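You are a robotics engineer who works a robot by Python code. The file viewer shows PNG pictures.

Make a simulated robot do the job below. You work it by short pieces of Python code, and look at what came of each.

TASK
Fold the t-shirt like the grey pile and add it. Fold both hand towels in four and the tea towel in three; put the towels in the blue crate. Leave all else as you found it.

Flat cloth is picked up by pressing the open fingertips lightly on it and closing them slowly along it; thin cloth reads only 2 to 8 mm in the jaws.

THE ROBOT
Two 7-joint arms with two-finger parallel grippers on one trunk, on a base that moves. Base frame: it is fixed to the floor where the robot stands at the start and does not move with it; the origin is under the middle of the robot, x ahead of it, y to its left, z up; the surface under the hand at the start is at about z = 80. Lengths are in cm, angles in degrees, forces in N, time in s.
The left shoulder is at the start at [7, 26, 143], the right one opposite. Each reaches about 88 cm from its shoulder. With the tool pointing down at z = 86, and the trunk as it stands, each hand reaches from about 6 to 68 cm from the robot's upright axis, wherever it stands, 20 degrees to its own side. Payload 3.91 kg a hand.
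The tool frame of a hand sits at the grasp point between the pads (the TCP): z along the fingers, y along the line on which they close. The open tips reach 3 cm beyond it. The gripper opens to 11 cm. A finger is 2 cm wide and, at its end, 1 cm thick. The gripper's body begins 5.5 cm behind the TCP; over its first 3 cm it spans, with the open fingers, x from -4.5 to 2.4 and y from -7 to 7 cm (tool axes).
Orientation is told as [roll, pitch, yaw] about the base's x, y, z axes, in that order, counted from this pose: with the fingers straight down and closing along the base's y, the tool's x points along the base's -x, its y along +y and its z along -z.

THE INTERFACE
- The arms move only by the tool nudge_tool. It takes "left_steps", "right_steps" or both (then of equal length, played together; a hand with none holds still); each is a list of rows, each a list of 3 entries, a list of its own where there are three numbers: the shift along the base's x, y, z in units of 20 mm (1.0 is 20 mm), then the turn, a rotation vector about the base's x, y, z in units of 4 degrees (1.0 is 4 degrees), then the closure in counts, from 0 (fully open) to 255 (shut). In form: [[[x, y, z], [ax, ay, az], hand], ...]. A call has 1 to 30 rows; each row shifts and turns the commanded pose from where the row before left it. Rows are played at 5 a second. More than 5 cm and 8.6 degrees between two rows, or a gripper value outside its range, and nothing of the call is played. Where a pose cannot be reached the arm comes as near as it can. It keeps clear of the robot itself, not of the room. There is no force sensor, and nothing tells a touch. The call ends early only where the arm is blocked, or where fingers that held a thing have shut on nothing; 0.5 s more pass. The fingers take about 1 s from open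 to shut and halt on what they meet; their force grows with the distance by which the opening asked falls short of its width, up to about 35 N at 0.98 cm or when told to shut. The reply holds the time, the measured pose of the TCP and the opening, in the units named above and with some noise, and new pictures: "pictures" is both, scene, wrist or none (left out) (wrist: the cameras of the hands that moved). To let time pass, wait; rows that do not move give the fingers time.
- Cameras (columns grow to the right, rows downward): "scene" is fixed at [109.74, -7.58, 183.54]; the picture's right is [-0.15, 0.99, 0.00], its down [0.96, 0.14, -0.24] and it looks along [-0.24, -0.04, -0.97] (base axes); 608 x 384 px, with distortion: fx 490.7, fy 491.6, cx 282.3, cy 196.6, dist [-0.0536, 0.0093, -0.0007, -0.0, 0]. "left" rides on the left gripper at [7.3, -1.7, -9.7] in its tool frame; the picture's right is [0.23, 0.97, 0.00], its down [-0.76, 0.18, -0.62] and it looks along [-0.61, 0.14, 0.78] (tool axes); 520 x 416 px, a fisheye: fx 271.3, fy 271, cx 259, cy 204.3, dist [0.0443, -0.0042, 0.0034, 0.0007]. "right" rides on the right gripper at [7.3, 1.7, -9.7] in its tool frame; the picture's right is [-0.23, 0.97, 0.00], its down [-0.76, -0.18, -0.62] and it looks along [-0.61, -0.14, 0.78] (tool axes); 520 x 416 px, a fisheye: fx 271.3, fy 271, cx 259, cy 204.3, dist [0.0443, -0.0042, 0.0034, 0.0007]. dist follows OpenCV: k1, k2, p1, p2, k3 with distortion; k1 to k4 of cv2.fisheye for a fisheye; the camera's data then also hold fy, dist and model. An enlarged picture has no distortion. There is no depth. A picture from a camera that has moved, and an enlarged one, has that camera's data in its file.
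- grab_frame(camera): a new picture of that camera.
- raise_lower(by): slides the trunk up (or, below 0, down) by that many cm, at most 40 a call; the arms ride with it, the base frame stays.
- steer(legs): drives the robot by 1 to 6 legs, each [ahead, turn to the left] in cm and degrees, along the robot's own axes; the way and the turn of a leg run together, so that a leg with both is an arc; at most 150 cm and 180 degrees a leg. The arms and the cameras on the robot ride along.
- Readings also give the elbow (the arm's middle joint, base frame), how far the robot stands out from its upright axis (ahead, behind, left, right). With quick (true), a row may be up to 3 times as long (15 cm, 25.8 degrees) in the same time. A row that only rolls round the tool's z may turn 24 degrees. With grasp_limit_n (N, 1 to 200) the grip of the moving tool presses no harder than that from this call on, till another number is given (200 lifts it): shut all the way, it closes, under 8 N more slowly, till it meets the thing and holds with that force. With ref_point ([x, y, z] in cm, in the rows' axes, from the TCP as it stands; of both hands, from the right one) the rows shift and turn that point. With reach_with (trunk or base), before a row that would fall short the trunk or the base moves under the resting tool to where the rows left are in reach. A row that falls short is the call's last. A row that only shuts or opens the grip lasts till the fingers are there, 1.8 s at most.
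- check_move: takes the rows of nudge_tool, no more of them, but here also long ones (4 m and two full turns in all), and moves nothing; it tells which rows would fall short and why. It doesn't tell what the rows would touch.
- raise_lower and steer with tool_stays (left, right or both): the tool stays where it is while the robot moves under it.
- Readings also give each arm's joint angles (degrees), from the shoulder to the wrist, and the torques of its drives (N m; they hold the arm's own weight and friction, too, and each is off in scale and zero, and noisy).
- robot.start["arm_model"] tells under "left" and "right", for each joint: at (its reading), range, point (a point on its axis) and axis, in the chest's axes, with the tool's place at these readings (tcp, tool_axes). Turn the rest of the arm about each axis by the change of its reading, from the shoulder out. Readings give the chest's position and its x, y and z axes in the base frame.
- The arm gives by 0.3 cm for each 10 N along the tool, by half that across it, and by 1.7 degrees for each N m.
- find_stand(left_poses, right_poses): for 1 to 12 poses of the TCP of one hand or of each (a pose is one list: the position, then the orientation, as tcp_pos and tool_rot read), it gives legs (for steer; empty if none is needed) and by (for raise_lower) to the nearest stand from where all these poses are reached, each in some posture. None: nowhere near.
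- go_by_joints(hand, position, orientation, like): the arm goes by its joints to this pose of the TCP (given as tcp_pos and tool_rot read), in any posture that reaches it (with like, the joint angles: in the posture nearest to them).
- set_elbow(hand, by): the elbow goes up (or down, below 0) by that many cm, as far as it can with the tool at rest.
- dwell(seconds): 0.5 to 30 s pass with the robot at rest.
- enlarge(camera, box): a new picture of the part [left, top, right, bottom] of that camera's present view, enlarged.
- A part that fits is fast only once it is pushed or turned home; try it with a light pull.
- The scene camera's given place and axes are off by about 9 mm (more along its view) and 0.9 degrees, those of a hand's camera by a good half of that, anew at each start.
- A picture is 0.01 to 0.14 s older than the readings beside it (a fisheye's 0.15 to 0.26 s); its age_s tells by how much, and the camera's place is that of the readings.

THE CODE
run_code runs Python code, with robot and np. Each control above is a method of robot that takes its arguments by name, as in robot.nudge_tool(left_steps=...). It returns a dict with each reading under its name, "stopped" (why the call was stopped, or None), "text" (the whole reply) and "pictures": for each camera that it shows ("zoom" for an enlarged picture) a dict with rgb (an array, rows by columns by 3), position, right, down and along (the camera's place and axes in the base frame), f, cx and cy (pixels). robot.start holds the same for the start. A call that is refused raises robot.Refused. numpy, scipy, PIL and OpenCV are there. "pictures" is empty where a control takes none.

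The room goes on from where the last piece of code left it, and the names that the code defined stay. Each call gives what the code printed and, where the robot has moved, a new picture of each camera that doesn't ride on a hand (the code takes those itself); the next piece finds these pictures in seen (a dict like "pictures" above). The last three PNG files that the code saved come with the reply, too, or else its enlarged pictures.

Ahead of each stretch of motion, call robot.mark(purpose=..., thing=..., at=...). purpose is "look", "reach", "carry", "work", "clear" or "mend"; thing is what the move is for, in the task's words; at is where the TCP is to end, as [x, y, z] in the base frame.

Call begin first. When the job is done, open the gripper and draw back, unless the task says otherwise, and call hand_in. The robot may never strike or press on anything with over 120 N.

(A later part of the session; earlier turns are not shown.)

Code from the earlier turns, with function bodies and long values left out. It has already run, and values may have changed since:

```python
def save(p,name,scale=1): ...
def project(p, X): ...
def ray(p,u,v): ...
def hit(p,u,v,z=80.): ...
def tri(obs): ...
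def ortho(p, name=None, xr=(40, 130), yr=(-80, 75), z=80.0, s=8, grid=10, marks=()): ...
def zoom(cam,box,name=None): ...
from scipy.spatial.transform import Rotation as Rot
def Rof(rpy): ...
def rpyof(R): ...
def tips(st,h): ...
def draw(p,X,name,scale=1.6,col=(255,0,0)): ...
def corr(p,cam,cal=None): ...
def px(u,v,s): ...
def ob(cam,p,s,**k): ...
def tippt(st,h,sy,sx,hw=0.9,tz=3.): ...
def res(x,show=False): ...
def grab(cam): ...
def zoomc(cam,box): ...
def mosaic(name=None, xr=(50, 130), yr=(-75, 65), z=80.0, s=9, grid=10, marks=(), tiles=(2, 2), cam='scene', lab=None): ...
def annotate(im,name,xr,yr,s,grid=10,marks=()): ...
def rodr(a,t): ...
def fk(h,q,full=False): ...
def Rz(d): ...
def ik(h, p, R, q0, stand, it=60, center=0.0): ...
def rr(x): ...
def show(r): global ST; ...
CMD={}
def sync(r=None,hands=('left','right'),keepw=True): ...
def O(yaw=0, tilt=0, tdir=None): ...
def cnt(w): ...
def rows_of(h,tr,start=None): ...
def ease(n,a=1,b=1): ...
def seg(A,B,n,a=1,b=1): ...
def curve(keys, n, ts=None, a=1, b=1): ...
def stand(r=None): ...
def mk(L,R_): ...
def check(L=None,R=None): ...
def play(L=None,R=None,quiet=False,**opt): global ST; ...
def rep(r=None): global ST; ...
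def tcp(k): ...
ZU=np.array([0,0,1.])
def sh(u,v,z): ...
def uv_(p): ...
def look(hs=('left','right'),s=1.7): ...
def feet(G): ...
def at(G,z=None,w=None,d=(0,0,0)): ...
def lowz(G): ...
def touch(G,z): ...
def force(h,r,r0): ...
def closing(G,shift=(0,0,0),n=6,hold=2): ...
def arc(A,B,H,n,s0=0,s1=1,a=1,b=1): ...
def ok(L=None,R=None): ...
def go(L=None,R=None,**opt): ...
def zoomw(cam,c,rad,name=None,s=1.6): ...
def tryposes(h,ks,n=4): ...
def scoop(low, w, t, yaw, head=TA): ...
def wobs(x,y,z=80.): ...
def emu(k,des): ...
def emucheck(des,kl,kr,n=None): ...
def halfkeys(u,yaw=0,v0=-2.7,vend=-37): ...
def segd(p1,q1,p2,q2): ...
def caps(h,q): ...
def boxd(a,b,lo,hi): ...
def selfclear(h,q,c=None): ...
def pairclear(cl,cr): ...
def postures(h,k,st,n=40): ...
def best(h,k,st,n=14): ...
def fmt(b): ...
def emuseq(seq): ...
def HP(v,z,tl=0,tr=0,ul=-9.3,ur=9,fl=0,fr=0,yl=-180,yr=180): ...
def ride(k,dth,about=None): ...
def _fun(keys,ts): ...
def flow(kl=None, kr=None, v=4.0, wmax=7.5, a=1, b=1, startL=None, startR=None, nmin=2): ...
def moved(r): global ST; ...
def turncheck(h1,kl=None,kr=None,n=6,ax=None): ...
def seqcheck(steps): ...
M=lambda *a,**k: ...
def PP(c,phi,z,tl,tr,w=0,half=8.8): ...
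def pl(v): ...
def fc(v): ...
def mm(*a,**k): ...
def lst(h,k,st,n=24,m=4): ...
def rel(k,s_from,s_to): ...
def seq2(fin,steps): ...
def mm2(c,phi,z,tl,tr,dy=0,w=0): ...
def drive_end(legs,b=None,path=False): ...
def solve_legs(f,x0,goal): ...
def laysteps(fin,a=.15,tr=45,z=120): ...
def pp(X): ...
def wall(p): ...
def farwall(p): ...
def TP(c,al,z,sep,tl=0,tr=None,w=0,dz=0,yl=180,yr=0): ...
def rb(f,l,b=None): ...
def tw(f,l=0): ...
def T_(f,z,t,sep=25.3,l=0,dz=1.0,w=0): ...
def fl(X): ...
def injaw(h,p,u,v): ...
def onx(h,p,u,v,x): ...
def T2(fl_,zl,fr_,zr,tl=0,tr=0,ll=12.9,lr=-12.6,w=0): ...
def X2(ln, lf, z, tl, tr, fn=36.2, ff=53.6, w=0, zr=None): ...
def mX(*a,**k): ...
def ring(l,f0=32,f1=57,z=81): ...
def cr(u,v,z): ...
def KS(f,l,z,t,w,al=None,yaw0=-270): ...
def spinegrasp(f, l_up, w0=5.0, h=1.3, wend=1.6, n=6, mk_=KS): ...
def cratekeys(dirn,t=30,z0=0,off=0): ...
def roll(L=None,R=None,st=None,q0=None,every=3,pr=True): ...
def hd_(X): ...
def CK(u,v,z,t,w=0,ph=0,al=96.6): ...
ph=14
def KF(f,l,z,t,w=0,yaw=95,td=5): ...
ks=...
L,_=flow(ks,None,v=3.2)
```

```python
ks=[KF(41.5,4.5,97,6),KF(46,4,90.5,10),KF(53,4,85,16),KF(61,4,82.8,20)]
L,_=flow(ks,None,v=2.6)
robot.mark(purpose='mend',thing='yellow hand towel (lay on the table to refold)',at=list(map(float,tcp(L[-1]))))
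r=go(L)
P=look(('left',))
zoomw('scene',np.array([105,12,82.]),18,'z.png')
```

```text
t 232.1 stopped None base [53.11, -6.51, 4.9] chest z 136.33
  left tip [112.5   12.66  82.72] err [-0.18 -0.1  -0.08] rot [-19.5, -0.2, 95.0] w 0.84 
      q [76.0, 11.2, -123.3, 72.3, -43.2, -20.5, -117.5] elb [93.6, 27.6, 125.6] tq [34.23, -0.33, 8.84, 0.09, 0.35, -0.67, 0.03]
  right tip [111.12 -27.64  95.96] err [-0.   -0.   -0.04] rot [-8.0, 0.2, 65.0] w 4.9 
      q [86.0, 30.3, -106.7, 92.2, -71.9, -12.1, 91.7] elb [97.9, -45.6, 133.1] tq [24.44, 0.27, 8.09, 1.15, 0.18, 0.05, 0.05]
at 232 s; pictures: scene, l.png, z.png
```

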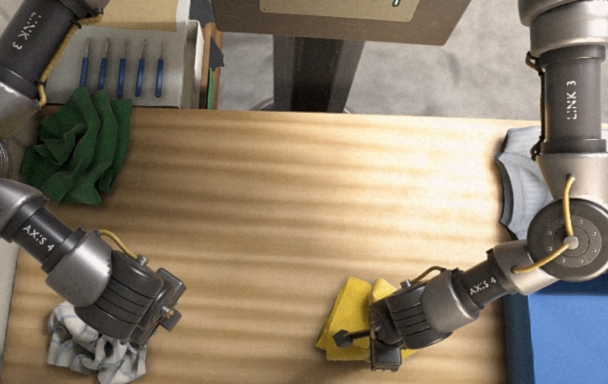

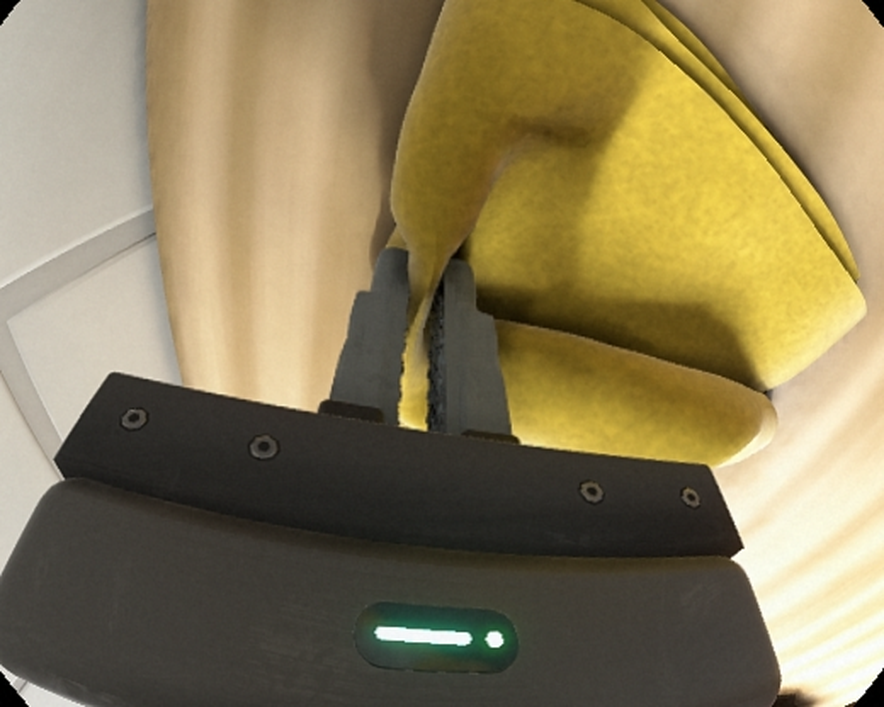

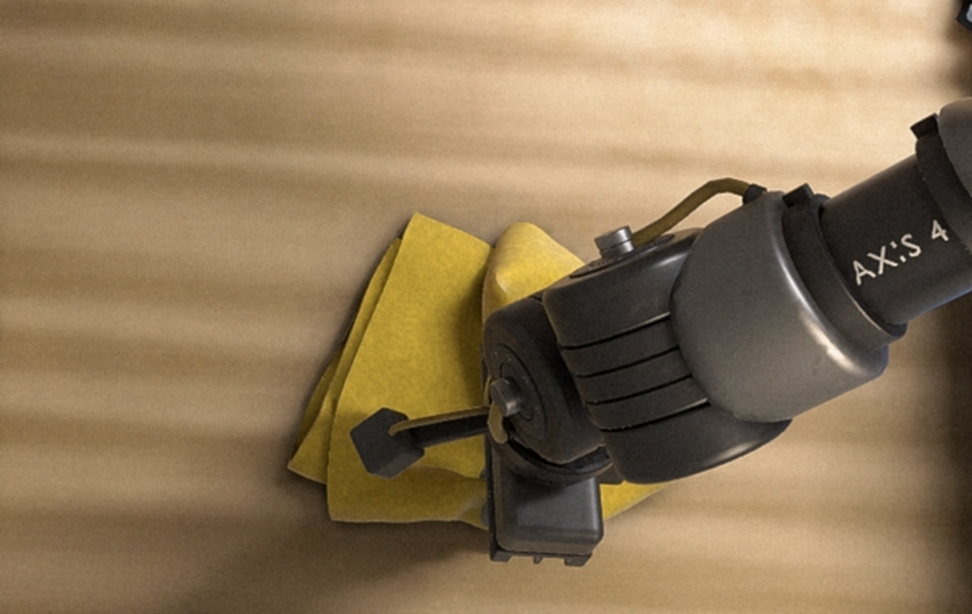

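```python
ks=[KF(62.5,4,83.2,20,2.8),KF(66,4,83.4,22,3),KF(66,7,89,20,3.5),KF(57,19,95,10,4.5),KF(50,22,95,6,4.5)]
L,_=flow(ks,None,v=2.6)
_,R=flow(None,[KF(46,-16,95,6,4.5)],v=2)
R=[CMD['right']]*max(0,len(L)-len(R))+R
q=roll(L,R,pr=False)
robot.mark(purpose='mend',thing='yellow hand towel (let go, go to its corners)',at=list(map(float,tcp(L[-1]))))
r=go(L,R)
P=look()
pz=zoomw('scene',np.array([105,12,82.]),15,'z.png',s=2.0)
```

```text
worst pair 23.1 wall 19.7
t 236.1 stopped None base [53.11, -6.51, 4.9] chest z 136.08
  left tip [100.02  29.63  94.93] err [-0.13 -0.1  -0.07] rot [-6.0, -0.2, 95.0] w 4.58 
      q [94.8, 42.0, -124.6, 107.0, -56.1, -10.8, -118.0] elb [85.8, 45.7, 136.8] tq [27.57, -0.41, 9.85, 0.64, 0.13, -0.37, 0.03]
  right tip [99.52 -8.45 94.98] err [ 0.05  0.03 -0.02] rot [-6.2, 0.1, 94.9] w 4.58 
      q [88.2, 5.8, -113.0, 103.4, -68.6, -13.2, 96.8] elb [100.4, -29.8, 133.7] tq [23.56, 0.32, 7.37, 1.61, 0.16, -0.05, 0.1]
at 236 s; pictures: scene, l.png, r.png, z.png
```

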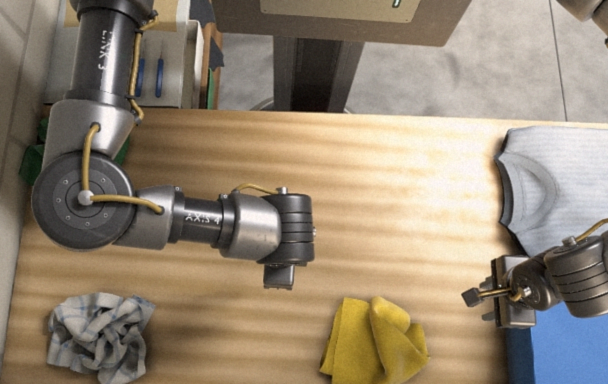

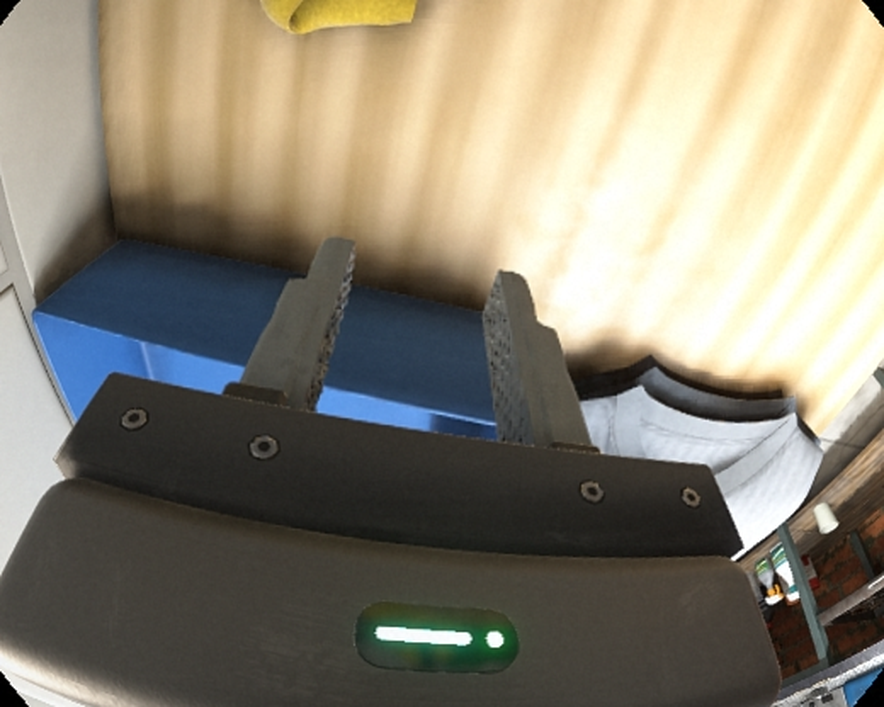

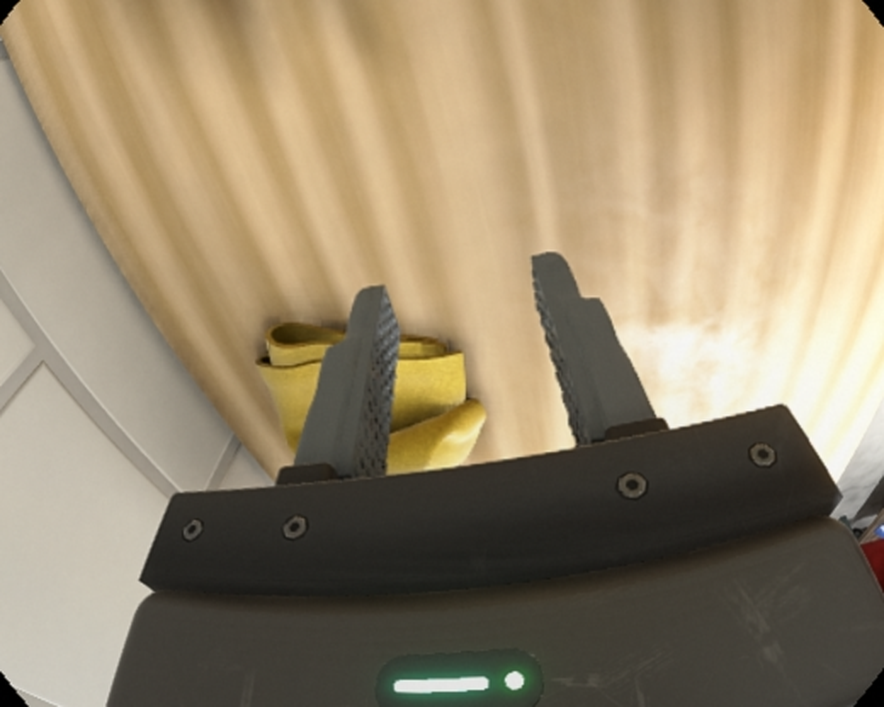

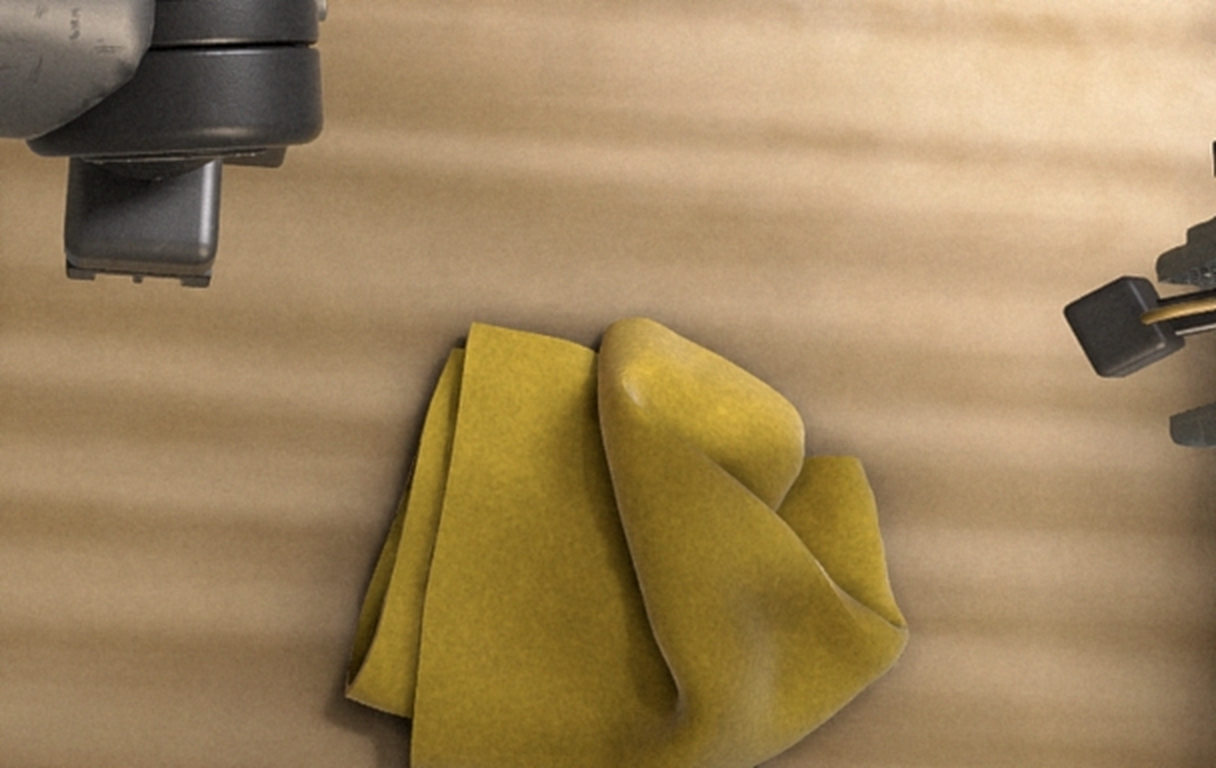

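```python
ortho(pz,'o.png',xr=(98,122),yr=(-2,28),z=81.3,s=32,grid=5)
pr=zoomc('right',[140,170,300,290]); save(pr,'r2.png',2.0)
pl_=zoomc('left',[130,0,280,60]); save(pl_,'l2.png',1.6)
```

```text
at 236 s; pictures: o.png, r2.png, l2.png
```

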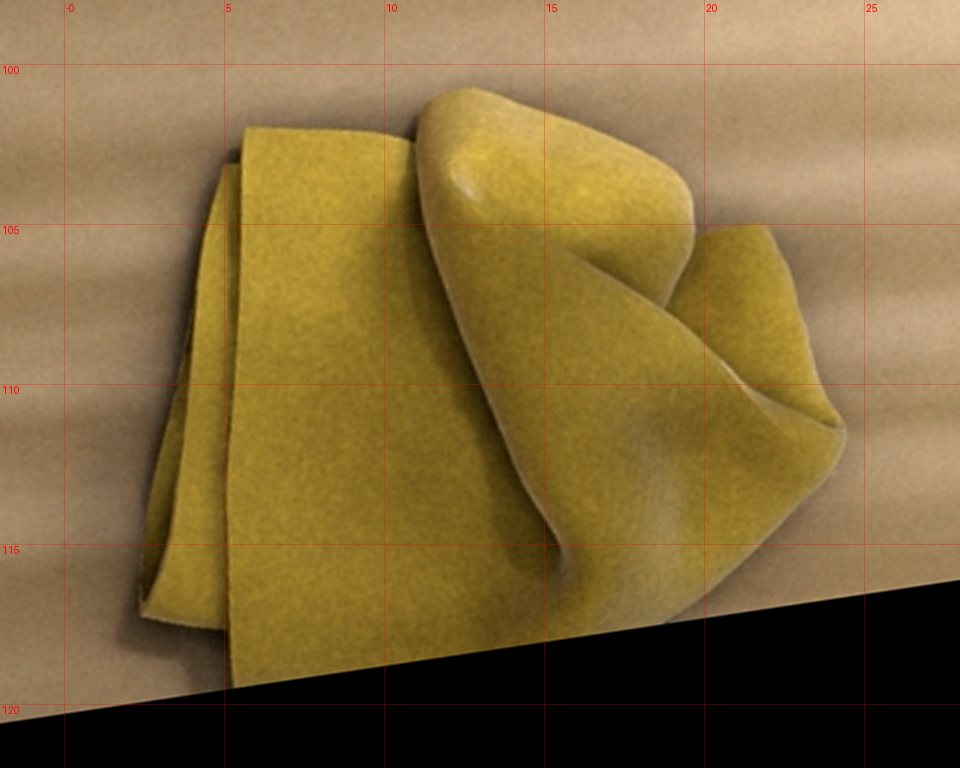

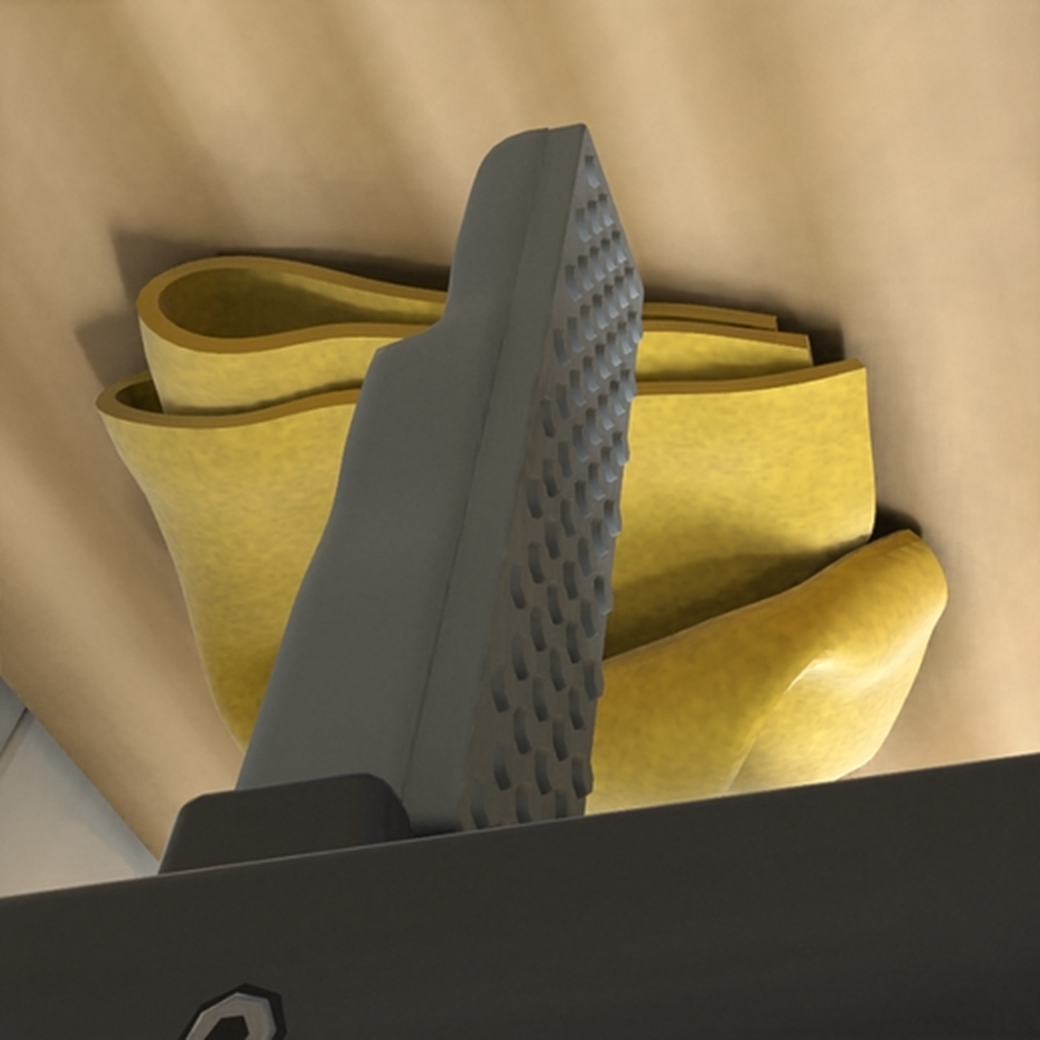

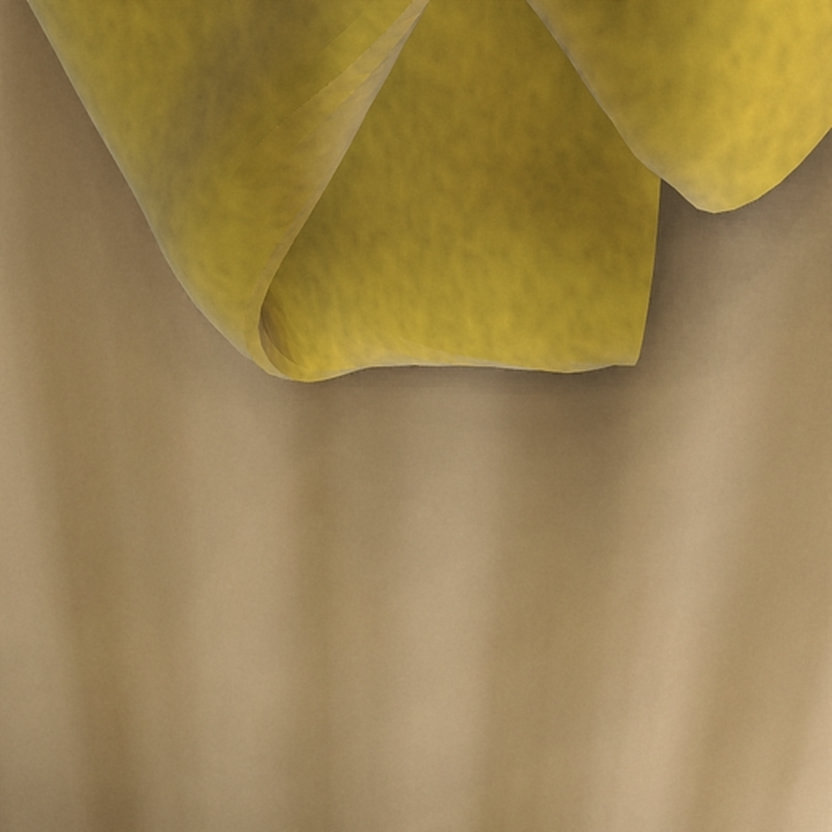

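```python
c1=tri([(pz,*px(470,323,2)),(pr,*px(865,365,2))]); print('L1',c1)
c2=tri([(pz,*px(452,349,2)),(pr,*px(808,338,2))]); print('L2',c2)
for z in (80.35,80.7): print('L3',hit(pr,*px(778,318,2),z))
cb=tri([(pz,*px(859,458,2)),(pl_,*px(638,363,1.6))]); print('B',cb)
print('bulge',tri([(pz,*px(802,425,2)),(pl_,*px(712,210,1.6))]))
def KW(x,y,z,yaw,t,td,w,lean=0,ld=90):
    Rr=Rot.from_rotvec(np.array([np.sin(np.radians(ld)),-np.cos(np.radians(ld)),0])*np.radians(lean)).as_matrix()
    return (np.array([x,y,z],float),Rr@O(yaw,t,td),w)
HL=KW(106,21.3,86,280,7,10,4.0,5,-80); HR=KW(97.3,8.0,83,90,7,0,4.6,4,90)
L,_=flow([KW(102,27,93,170,6,5,4.5),KW(104.5,23.5,89.5,235,7,8,4.2,3,-80),HL],None,v=3,wmax=8)
_,R=flow(None,[KW(97.5,2,88,92,7,2,4.6,2,90),HR],v=1.6)
R=[CMD['right']]*max(0,len(L)-len(R))+R
print(len(L),ok(L,R)); q=roll(L,R,every=5)
```

```text
L1 (array([102.06556906,   5.62554883,  80.83255671]), [np.float64(0.06950541953030381), np.float64(0.06950541953030562)])
L2 (array([103.2259565 ,   5.03248612,  80.5887638 ]), [np.float64(0.08706153178867573), np.float64(0.08706153178865203)])
L3 [103.92626492   4.60535281  80.35      ]
L3 [103.84538096   4.33360565  80.7       ]
B (array([105.02332384,  22.18182424,  80.58011741]), [np.float64(0.04340751549751567), np.float64(0.04340751549749172)])
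bulge (array([104.19364076,  19.77340391,  80.74057748]), [np.float64(0.18613053658978793), np.float64(0.18613053658978407)])
25 True
4 pair 23.3 l elb [86, 45, 135] q [92, 41, -121, 105, -58, -11, -87] sc 7.8 e 0.0 r elb [100, -30, 134] q [88, 6, -113, 103, -68, -13, 96] sc 4.0 e 0.0 wall 35.2
9 pair 21.9 l elb [87, 44, 133] q [87, 39, -116, 101, -61, -12, -47] sc 6.9 e 0.0 r elb [100, -30, 134] q [88, 6, -113, 103, -68, -13, 96] sc 4.0 e 0.0 wall 35.2
14 pair 15.7 l elb [88, 43, 130] q [82, 37, -110, 96, -61, -14, -9] sc 6.5 e 0.0 r elb [99, -25, 131] q [84, -2, -114, 95, -67, -15, 98] sc 2.8 e 0.0 wall 40.3
19 pair 9.8 l elb [88, 41, 127] q [75, 34, -103, 90, -61, -16, 27] sc 6.8 e 0.0 r elb [97, -19, 127] q [77, -11, -116, 80, -63, -16, 95] sc 1.2 e 0.0 wall 46.5
24 pair 4.2 l elb [88, 40, 124] q [70, 32, -98, 84, -61, -18, 53] sc 7.4 e 0.0 r elb [94, -15, 124] q [71, -19, -119, 64, -58, -14, 90] sc -0.1 e 0.0 wall 51.1
worst pair 4.2 wall 35.2
at 236 s; pictures: scene
```

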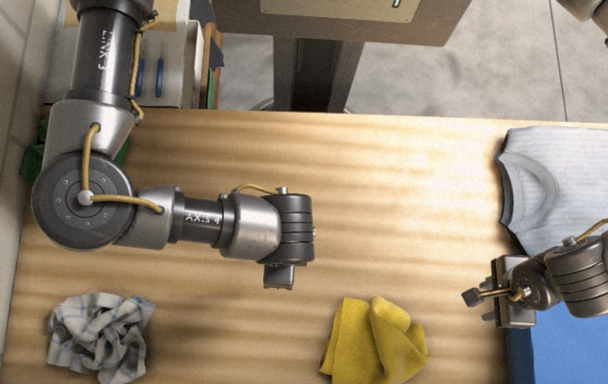

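```python
robot.mark(purpose='mend',thing='yellow hand towel (reach its lower corners)',at=list(map(float,tcp(HR))))
r=go(L,R)
P=look()
pr=zoomw('right',np.array([104,7,81.]),4,'r2.png',s=2.0)
```

```text
t 241.6 stopped None base [53.11, -6.51, 4.9] chest z 136.22
  left tip [105.89  21.13  85.97] err [-0.11 -0.17 -0.03] rot [7.0, -5.0, -80.0] w 3.98 
      q [69.1, 31.9, -97.6, 84.1, -60.9, -18.4, 53.4] elb [87.8, 39.8, 123.8] tq [31.01, 3.28, 10.63, 1.81, 0.22, -0.15, 0.01]
  right tip [97.31  8.01 83.  ] err [ 0.01  0.01 -0.  ] rot [-7.1, -3.9, 90.1] w 4.58 
      q [69.6, -18.0, -115.4, 63.0, -60.5, -16.0, 87.5] elb [93.6, -15.0, 122.7] tq [19.65, -4.14, 7.08, 1.52, 0.25, -0.1, 0.04]
at 242 s; pictures: scene, l.png, r.png, r2.png
```

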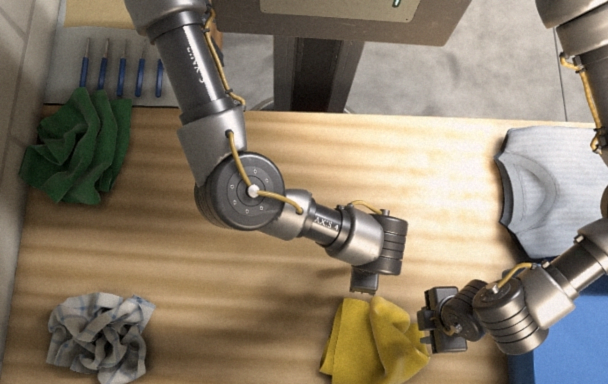

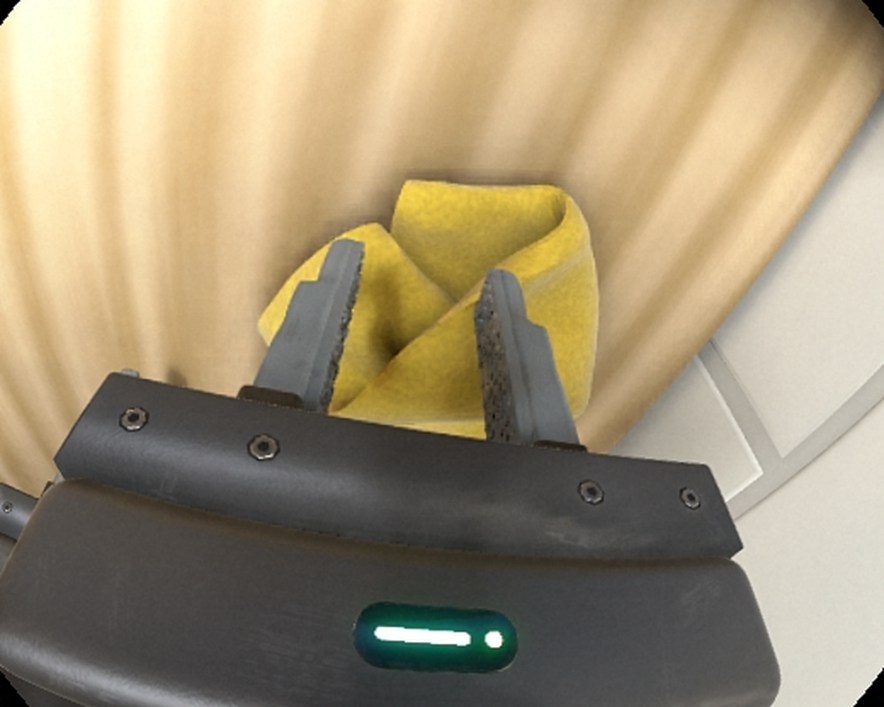

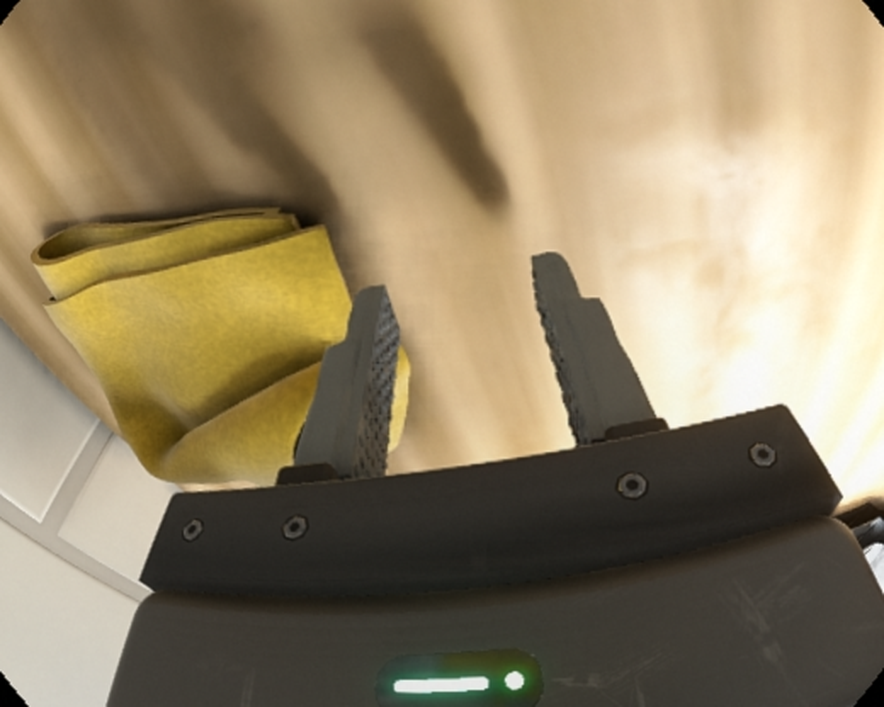

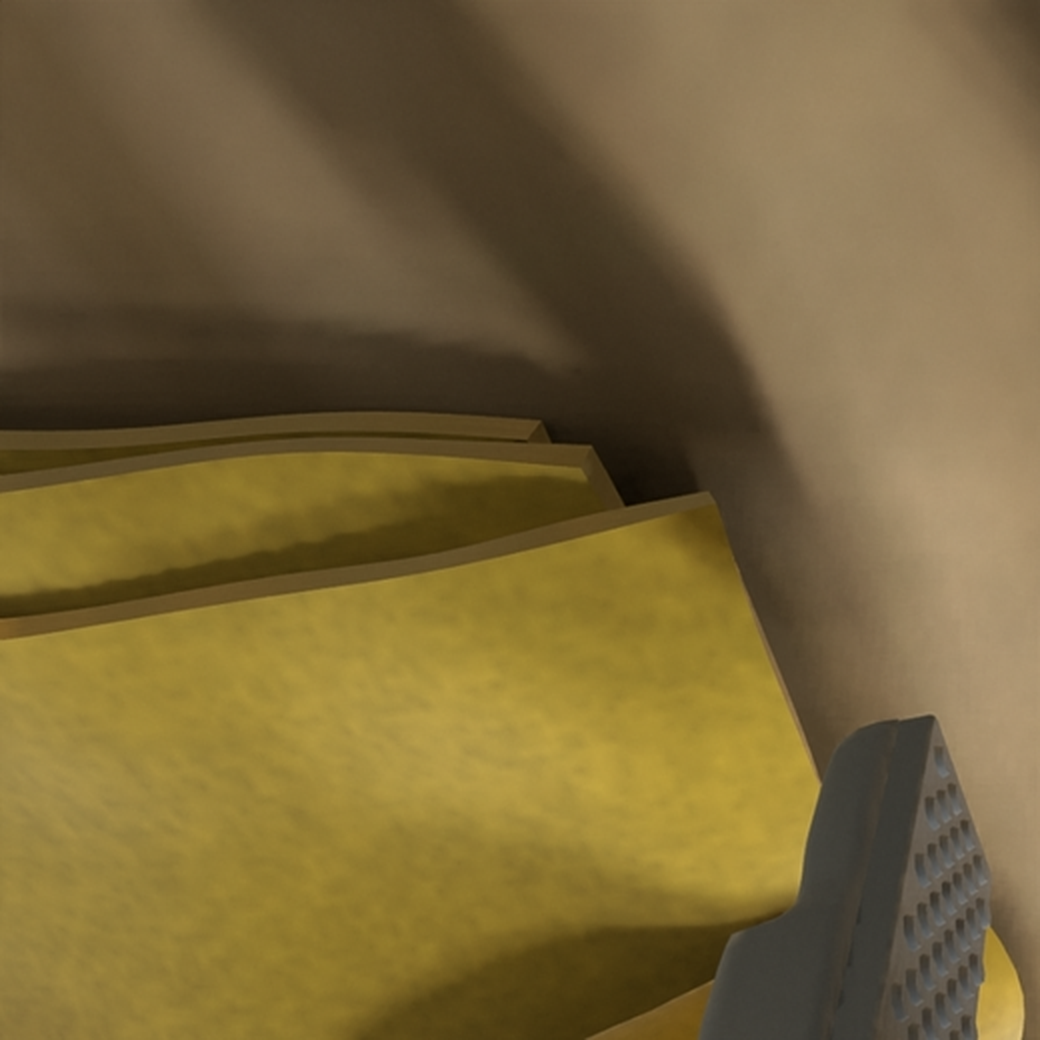

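```python
for n,uv,z in [('outer loop',(46,302),81.0),('inner loop',(32,257),81.2),('spine mid',(160,476),81.5)]:
    print(n,hit(P['right'],*px(*uv,1.7),z))
for n,a,b in [('L1',(470,323),(713,498)),('L2',(452,349),(586,457))]:
    print(n,tri([(pz,*px(*a,2)),(pr,*px(*b,2))]))
print(hit(pr,*px(540,421,2),80.05),hit(pr,*px(528,441,2),80.35))
ortho(P['right'],'o.png',xr=(98,124),yr=(-2,20),z=81.0,s=32,grid=5)
pl_=zoomw('left',np.array([106,18,82.]),7,'l2.png',s=2.0)
pr2=zoomw('right',np.array([112,5,81.]),9,'r2.png',s=2.0)
```

```text
outer loop [120.76802048   5.53513076  81.        ]
inner loop [118.69407355   2.74385404  81.2       ]
spine mid [124.69915762  22.24840382  81.5       ]
L1 (array([102.00494545,   5.63892241,  80.91423432]), [np.float64(0.0006981912773561567), np.float64(0.000698191277351674)])
L2 (array([103.15987687,   5.03418683,  80.82442856]), [np.float64(0.003013143493980009), np.float64(0.003013143493973975)])
[103.93463323   4.88367768  80.05      ] [103.98084758   4.94868748  80.35      ]
at 242 s; pictures: o.png, l2.png, r2.png
```

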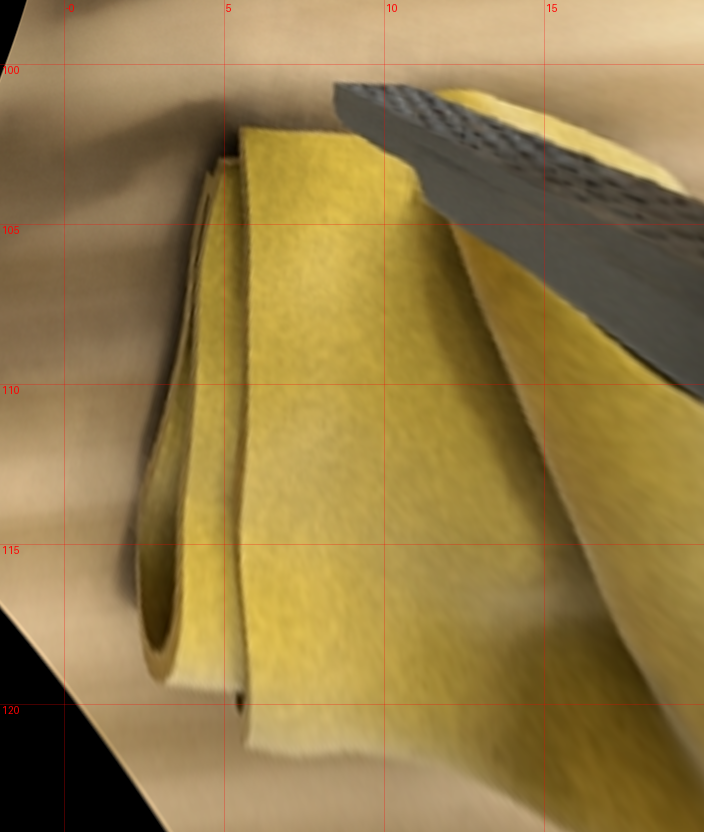

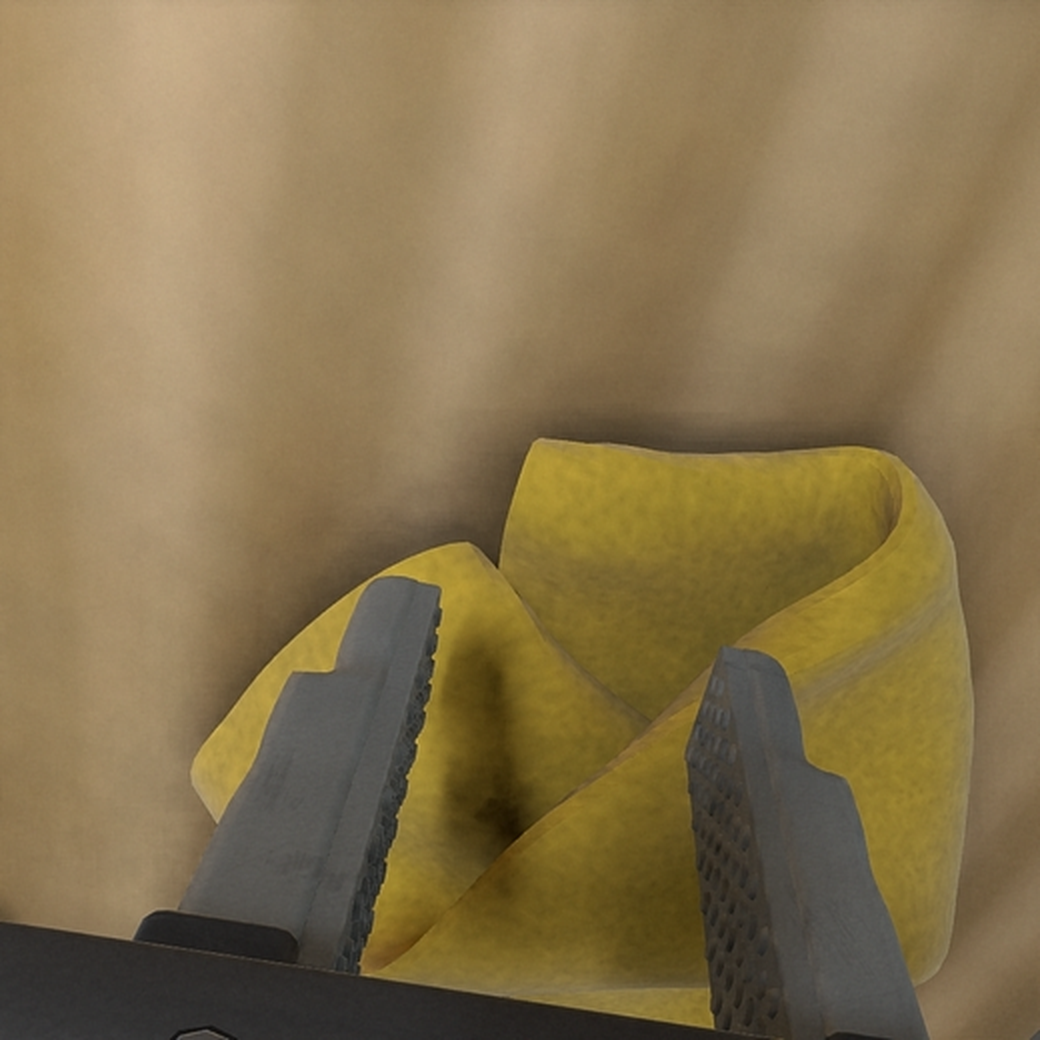

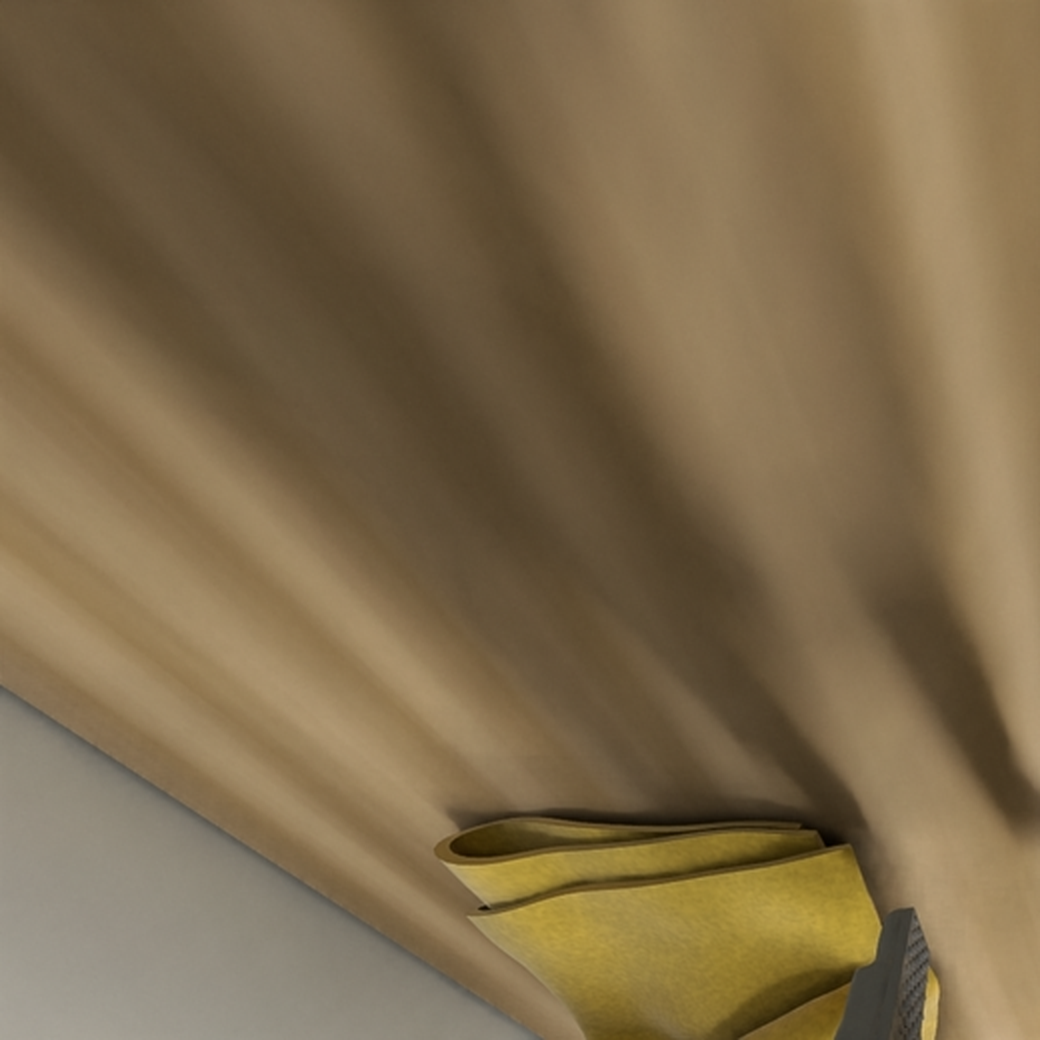

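```python
def layergrasp(xin,y,zin,zout,w0,wend=0.8,n=6,yaw=90,td=0,tmax=14):
    out=[]; d=np.array([np.cos(np.radians(td)),np.sin(np.radians(td)),0]); pin=np.array([xin,y,0.])
    for w in np.linspace(w0,wend,n+1):
        t=min(tmax,np.degrees(np.arcsin(min((zin-zout)/w,0.6)))); c,s=np.cos(np.radians(t)),np.sin(np.radians(t))
        out.append((pin-d*w/2*c+ZU*(zout+w/2*s),O(yaw,t,td),w))
    return out
LG=layergrasp(105.9,7.4,80.85,80.55,4.6,tmax=9)
for k in LG: print(np.round(k[0],2),round(np.degrees(np.arccos(-k[1][2,2])),1),round(k[2],1),round(k[0][2]-lowz(k),2))
HL2=KW(97,26,91,277,7,7,4.0,5,-83)
_,R=flow(None,[at(LG[0],83.0,d=(-1.5,0,0)),at(LG[0],82.0),LG[0]],v=1.6)
L,_=flow([HL2],None,v=2)
R+=LG[1:]+[at(LG[-1],w=0)]*3
print(ok(L,R)); q=roll(L,R,pr=False)
robot.mark(purpose='mend',thing='yellow hand towel (pinch its top corner pair)',at=list(map(float,tcp(LG[-1]))))
r=go(L,R)
P=look()
pr=zoomw('right',np.array([105.5,7,81.5]),4,'r2.png',s=2.0)
```

```text
[103.6   7.4  80.7] 3.7 4.6 80.52
[103.92   7.4   80.7 ] 4.3 4.0 80.51
[104.24   7.4   80.7 ] 5.2 3.3 80.5
[104.56   7.4   80.7 ] 6.4 2.7 80.49
[104.88   7.4   80.7 ] 8.3 2.1 80.48
[105.19   7.4   80.66] 9.0 1.4 80.47
[105.5    7.4   80.61] 9.0 0.8 80.47
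CHECK: right hand would fall short: row 5, 6, 7 (row 5: the arm would meet the robot's body; short by 1.8 cm and 0.0 degrees; the last pose is in reach with the trunk moved by -5.0 cm; with reach_with the robot looks for a place from which the rows are in reach)
False
worst pair 4.4 wall 50.8
CHECK: right hand would fall short: row 5, 6, 7 (row 5: the arm would meet the robot's body; short by 1.8 cm and 0.0 degrees; the last pose is in reach with the trunk moved by -5.0 cm; with reach_with the robot looks for a place from which the rows are in reach)
Traceback (most recent call last):
  File "code120", line 15, in <module>
    r=go(L,R)
  File "code22", line 14, in go
    if not ok(L,R): raise RuntimeError('not in reach, nothing moved')
                    ^^^^^^^^^^^^^^^^^^^^^^^^^^^^^^^^^^^^^^^^^^^^^^^^^
RuntimeError: not in reach, nothing moved
at 242 s; pictures: scene
```

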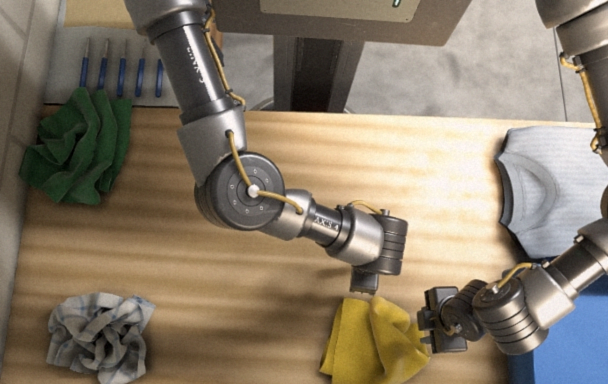

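```python
def lean(k,a,ld): return (k[0],Rot.from_rotvec(np.array([np.sin(np.radians(ld)),-np.cos(np.radians(ld)),0])*np.radians(a)).as_matrix()@k[1],k[2])
for a in (3,5,7):
    LG2=[lean(k,a,90) for k in layergrasp(105.9,7.4,80.87,80.57,4.6,tmax=9)]
    _,R=flow(None,[at(LG2[0],83.0,d=(-1.5,0,0)),at(LG2[0],82.0),LG2[0]],v=1.6)
    R+=LG2[1:]+[at(LG2[-1],w=0)]*3
    print(a,ok(L,R))
```

```text
3 True
5 True
7 True
at 242 s; pictures: scene
```

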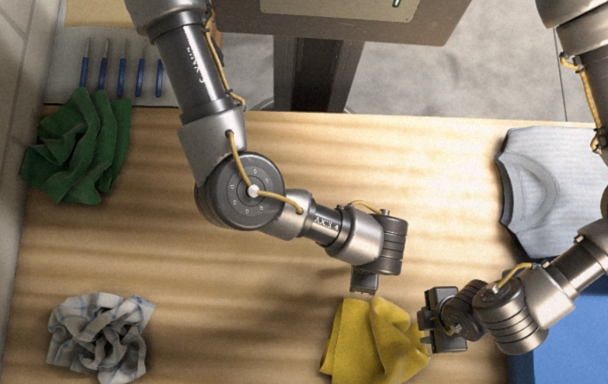

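```python
LG2=[lean(k,4,90) for k in layergrasp(105.9,7.4,80.87,80.57,4.6,tmax=9)]
_,R=flow(None,[at(LG2[0],83.0,d=(-1.5,0,0)),at(LG2[0],82.0),LG2[0]],v=1.6)
R+=LG2[1:]+[at(LG2[-1],w=0)]*3
r=go(L,R)
P=look(('right',))
pr=zoomw('right',np.array([105.5,7,81.5]),4,'r2.png',s=2.0)
```

```text
t 245.5 stopped None base [53.11, -6.51, 4.9] chest z 136.26
  left tip [96.82 25.86 90.95] err [-0.18 -0.14 -0.05] rot [7.2, -5.0, -82.9] w 3.98 
      q [71.7, 47.3, -97.8, 109.9, -65.5, -22.8, 60.3] elb [82.1, 47.7, 127.1] tq [25.23, 3.95, 10.5, 1.63, 0.25, -0.25, -0.03]
  right tip [105.48   7.52  80.84] err [-0.02  0.12  0.2 ] rot [-9.5, -3.6, 90.1] w 1.08 
      q [66.8, -22.2, -119.9, 38.0, -54.2, -5.8, 71.3] elb [91.6, -12.7, 121.4] tq [20.92, -3.18, 3.45, 0.06, 0.21, -0.05, 0.06]
at 246 s; pictures: scene, r.png, r2.png
```

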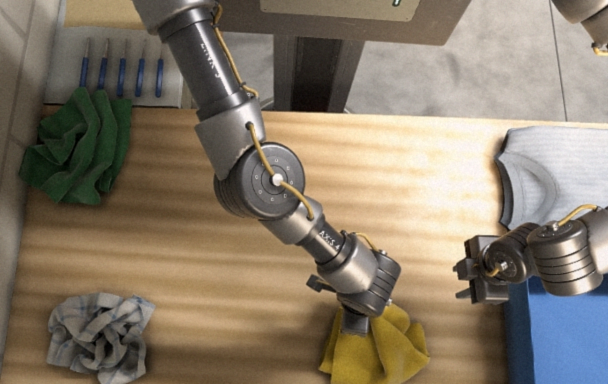

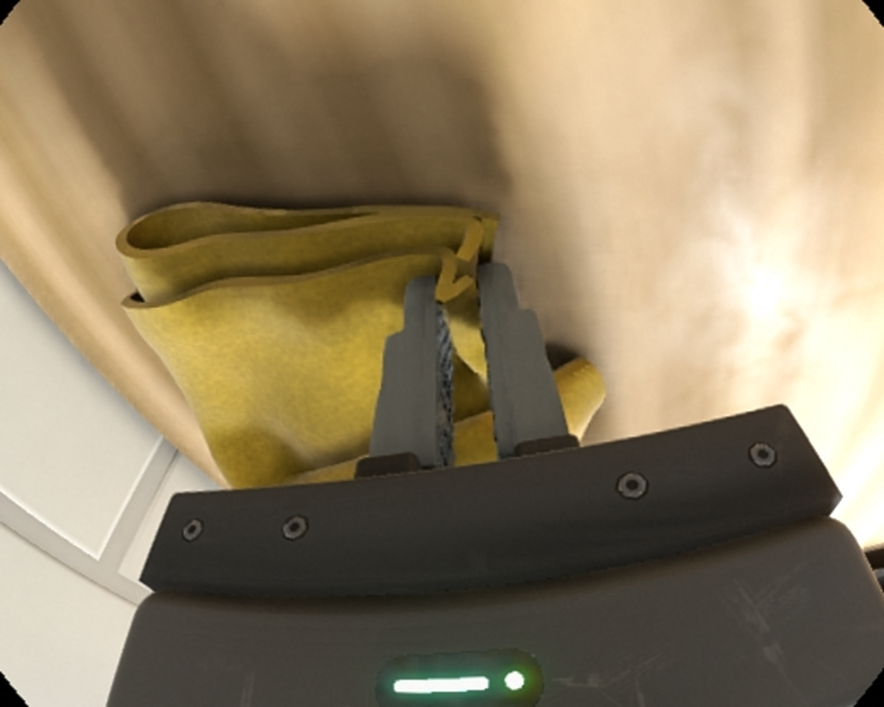

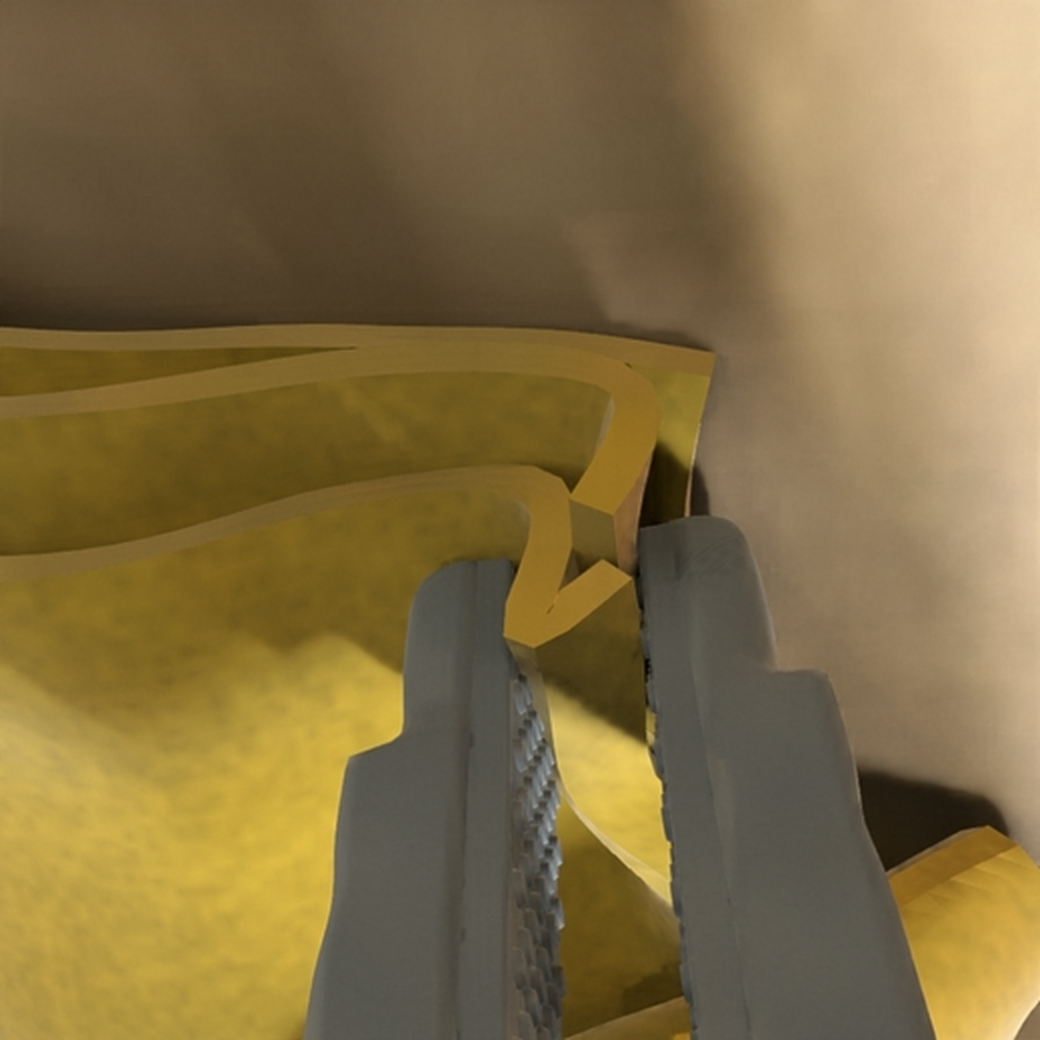

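```python
G=CMD['right']
ks=[lean(KW(106.5,7.2,85,90,9,0,0)[:3],4,90),KW(106,5,93,90,9,0,0,4,90),KW(103,2,103,90,9,0,0,4,90)]
_,R=flow(None,ks,v=2.4)
robot.mark(purpose='mend',thing='yellow hand towel (open the cross fold)',at=list(map(float,tcp(R[-1]))))
r=go(None,R)
P=look()
pz=zoomw('scene',np.array([106,10,88.]),18,'z.png',s=1.8)
```

```text
t 248.4 stopped None base [53.11, -6.51, 4.9] chest z 136.16
  left tip [96.86 25.89 90.98] err [-0.14 -0.11 -0.02] rot [7.2, -5.0, -82.9] w 3.98 
      q [71.9, 47.4, -97.9, 110.1, -65.6, -22.7, 60.5] elb [82.1, 47.7, 127.1] tq [25.59, 3.81, 10.65, 2.03, 0.24, -0.19, -0.04]
  right tip [103.02   2.06 102.97] err [ 0.02  0.06 -0.03] rot [-9.3, -3.6, 90.0] w 1.06 
      q [96.4, -5.9, -108.0, 90.2, -69.6, -3.5, 101.4] elb [99.0, -22.1, 139.4] tq [23.47, 0.9, 8.03, 0.2, 0.11, -0.16, -0.03]
at 249 s; pictures: scene, l.png, r.png, z.png
```

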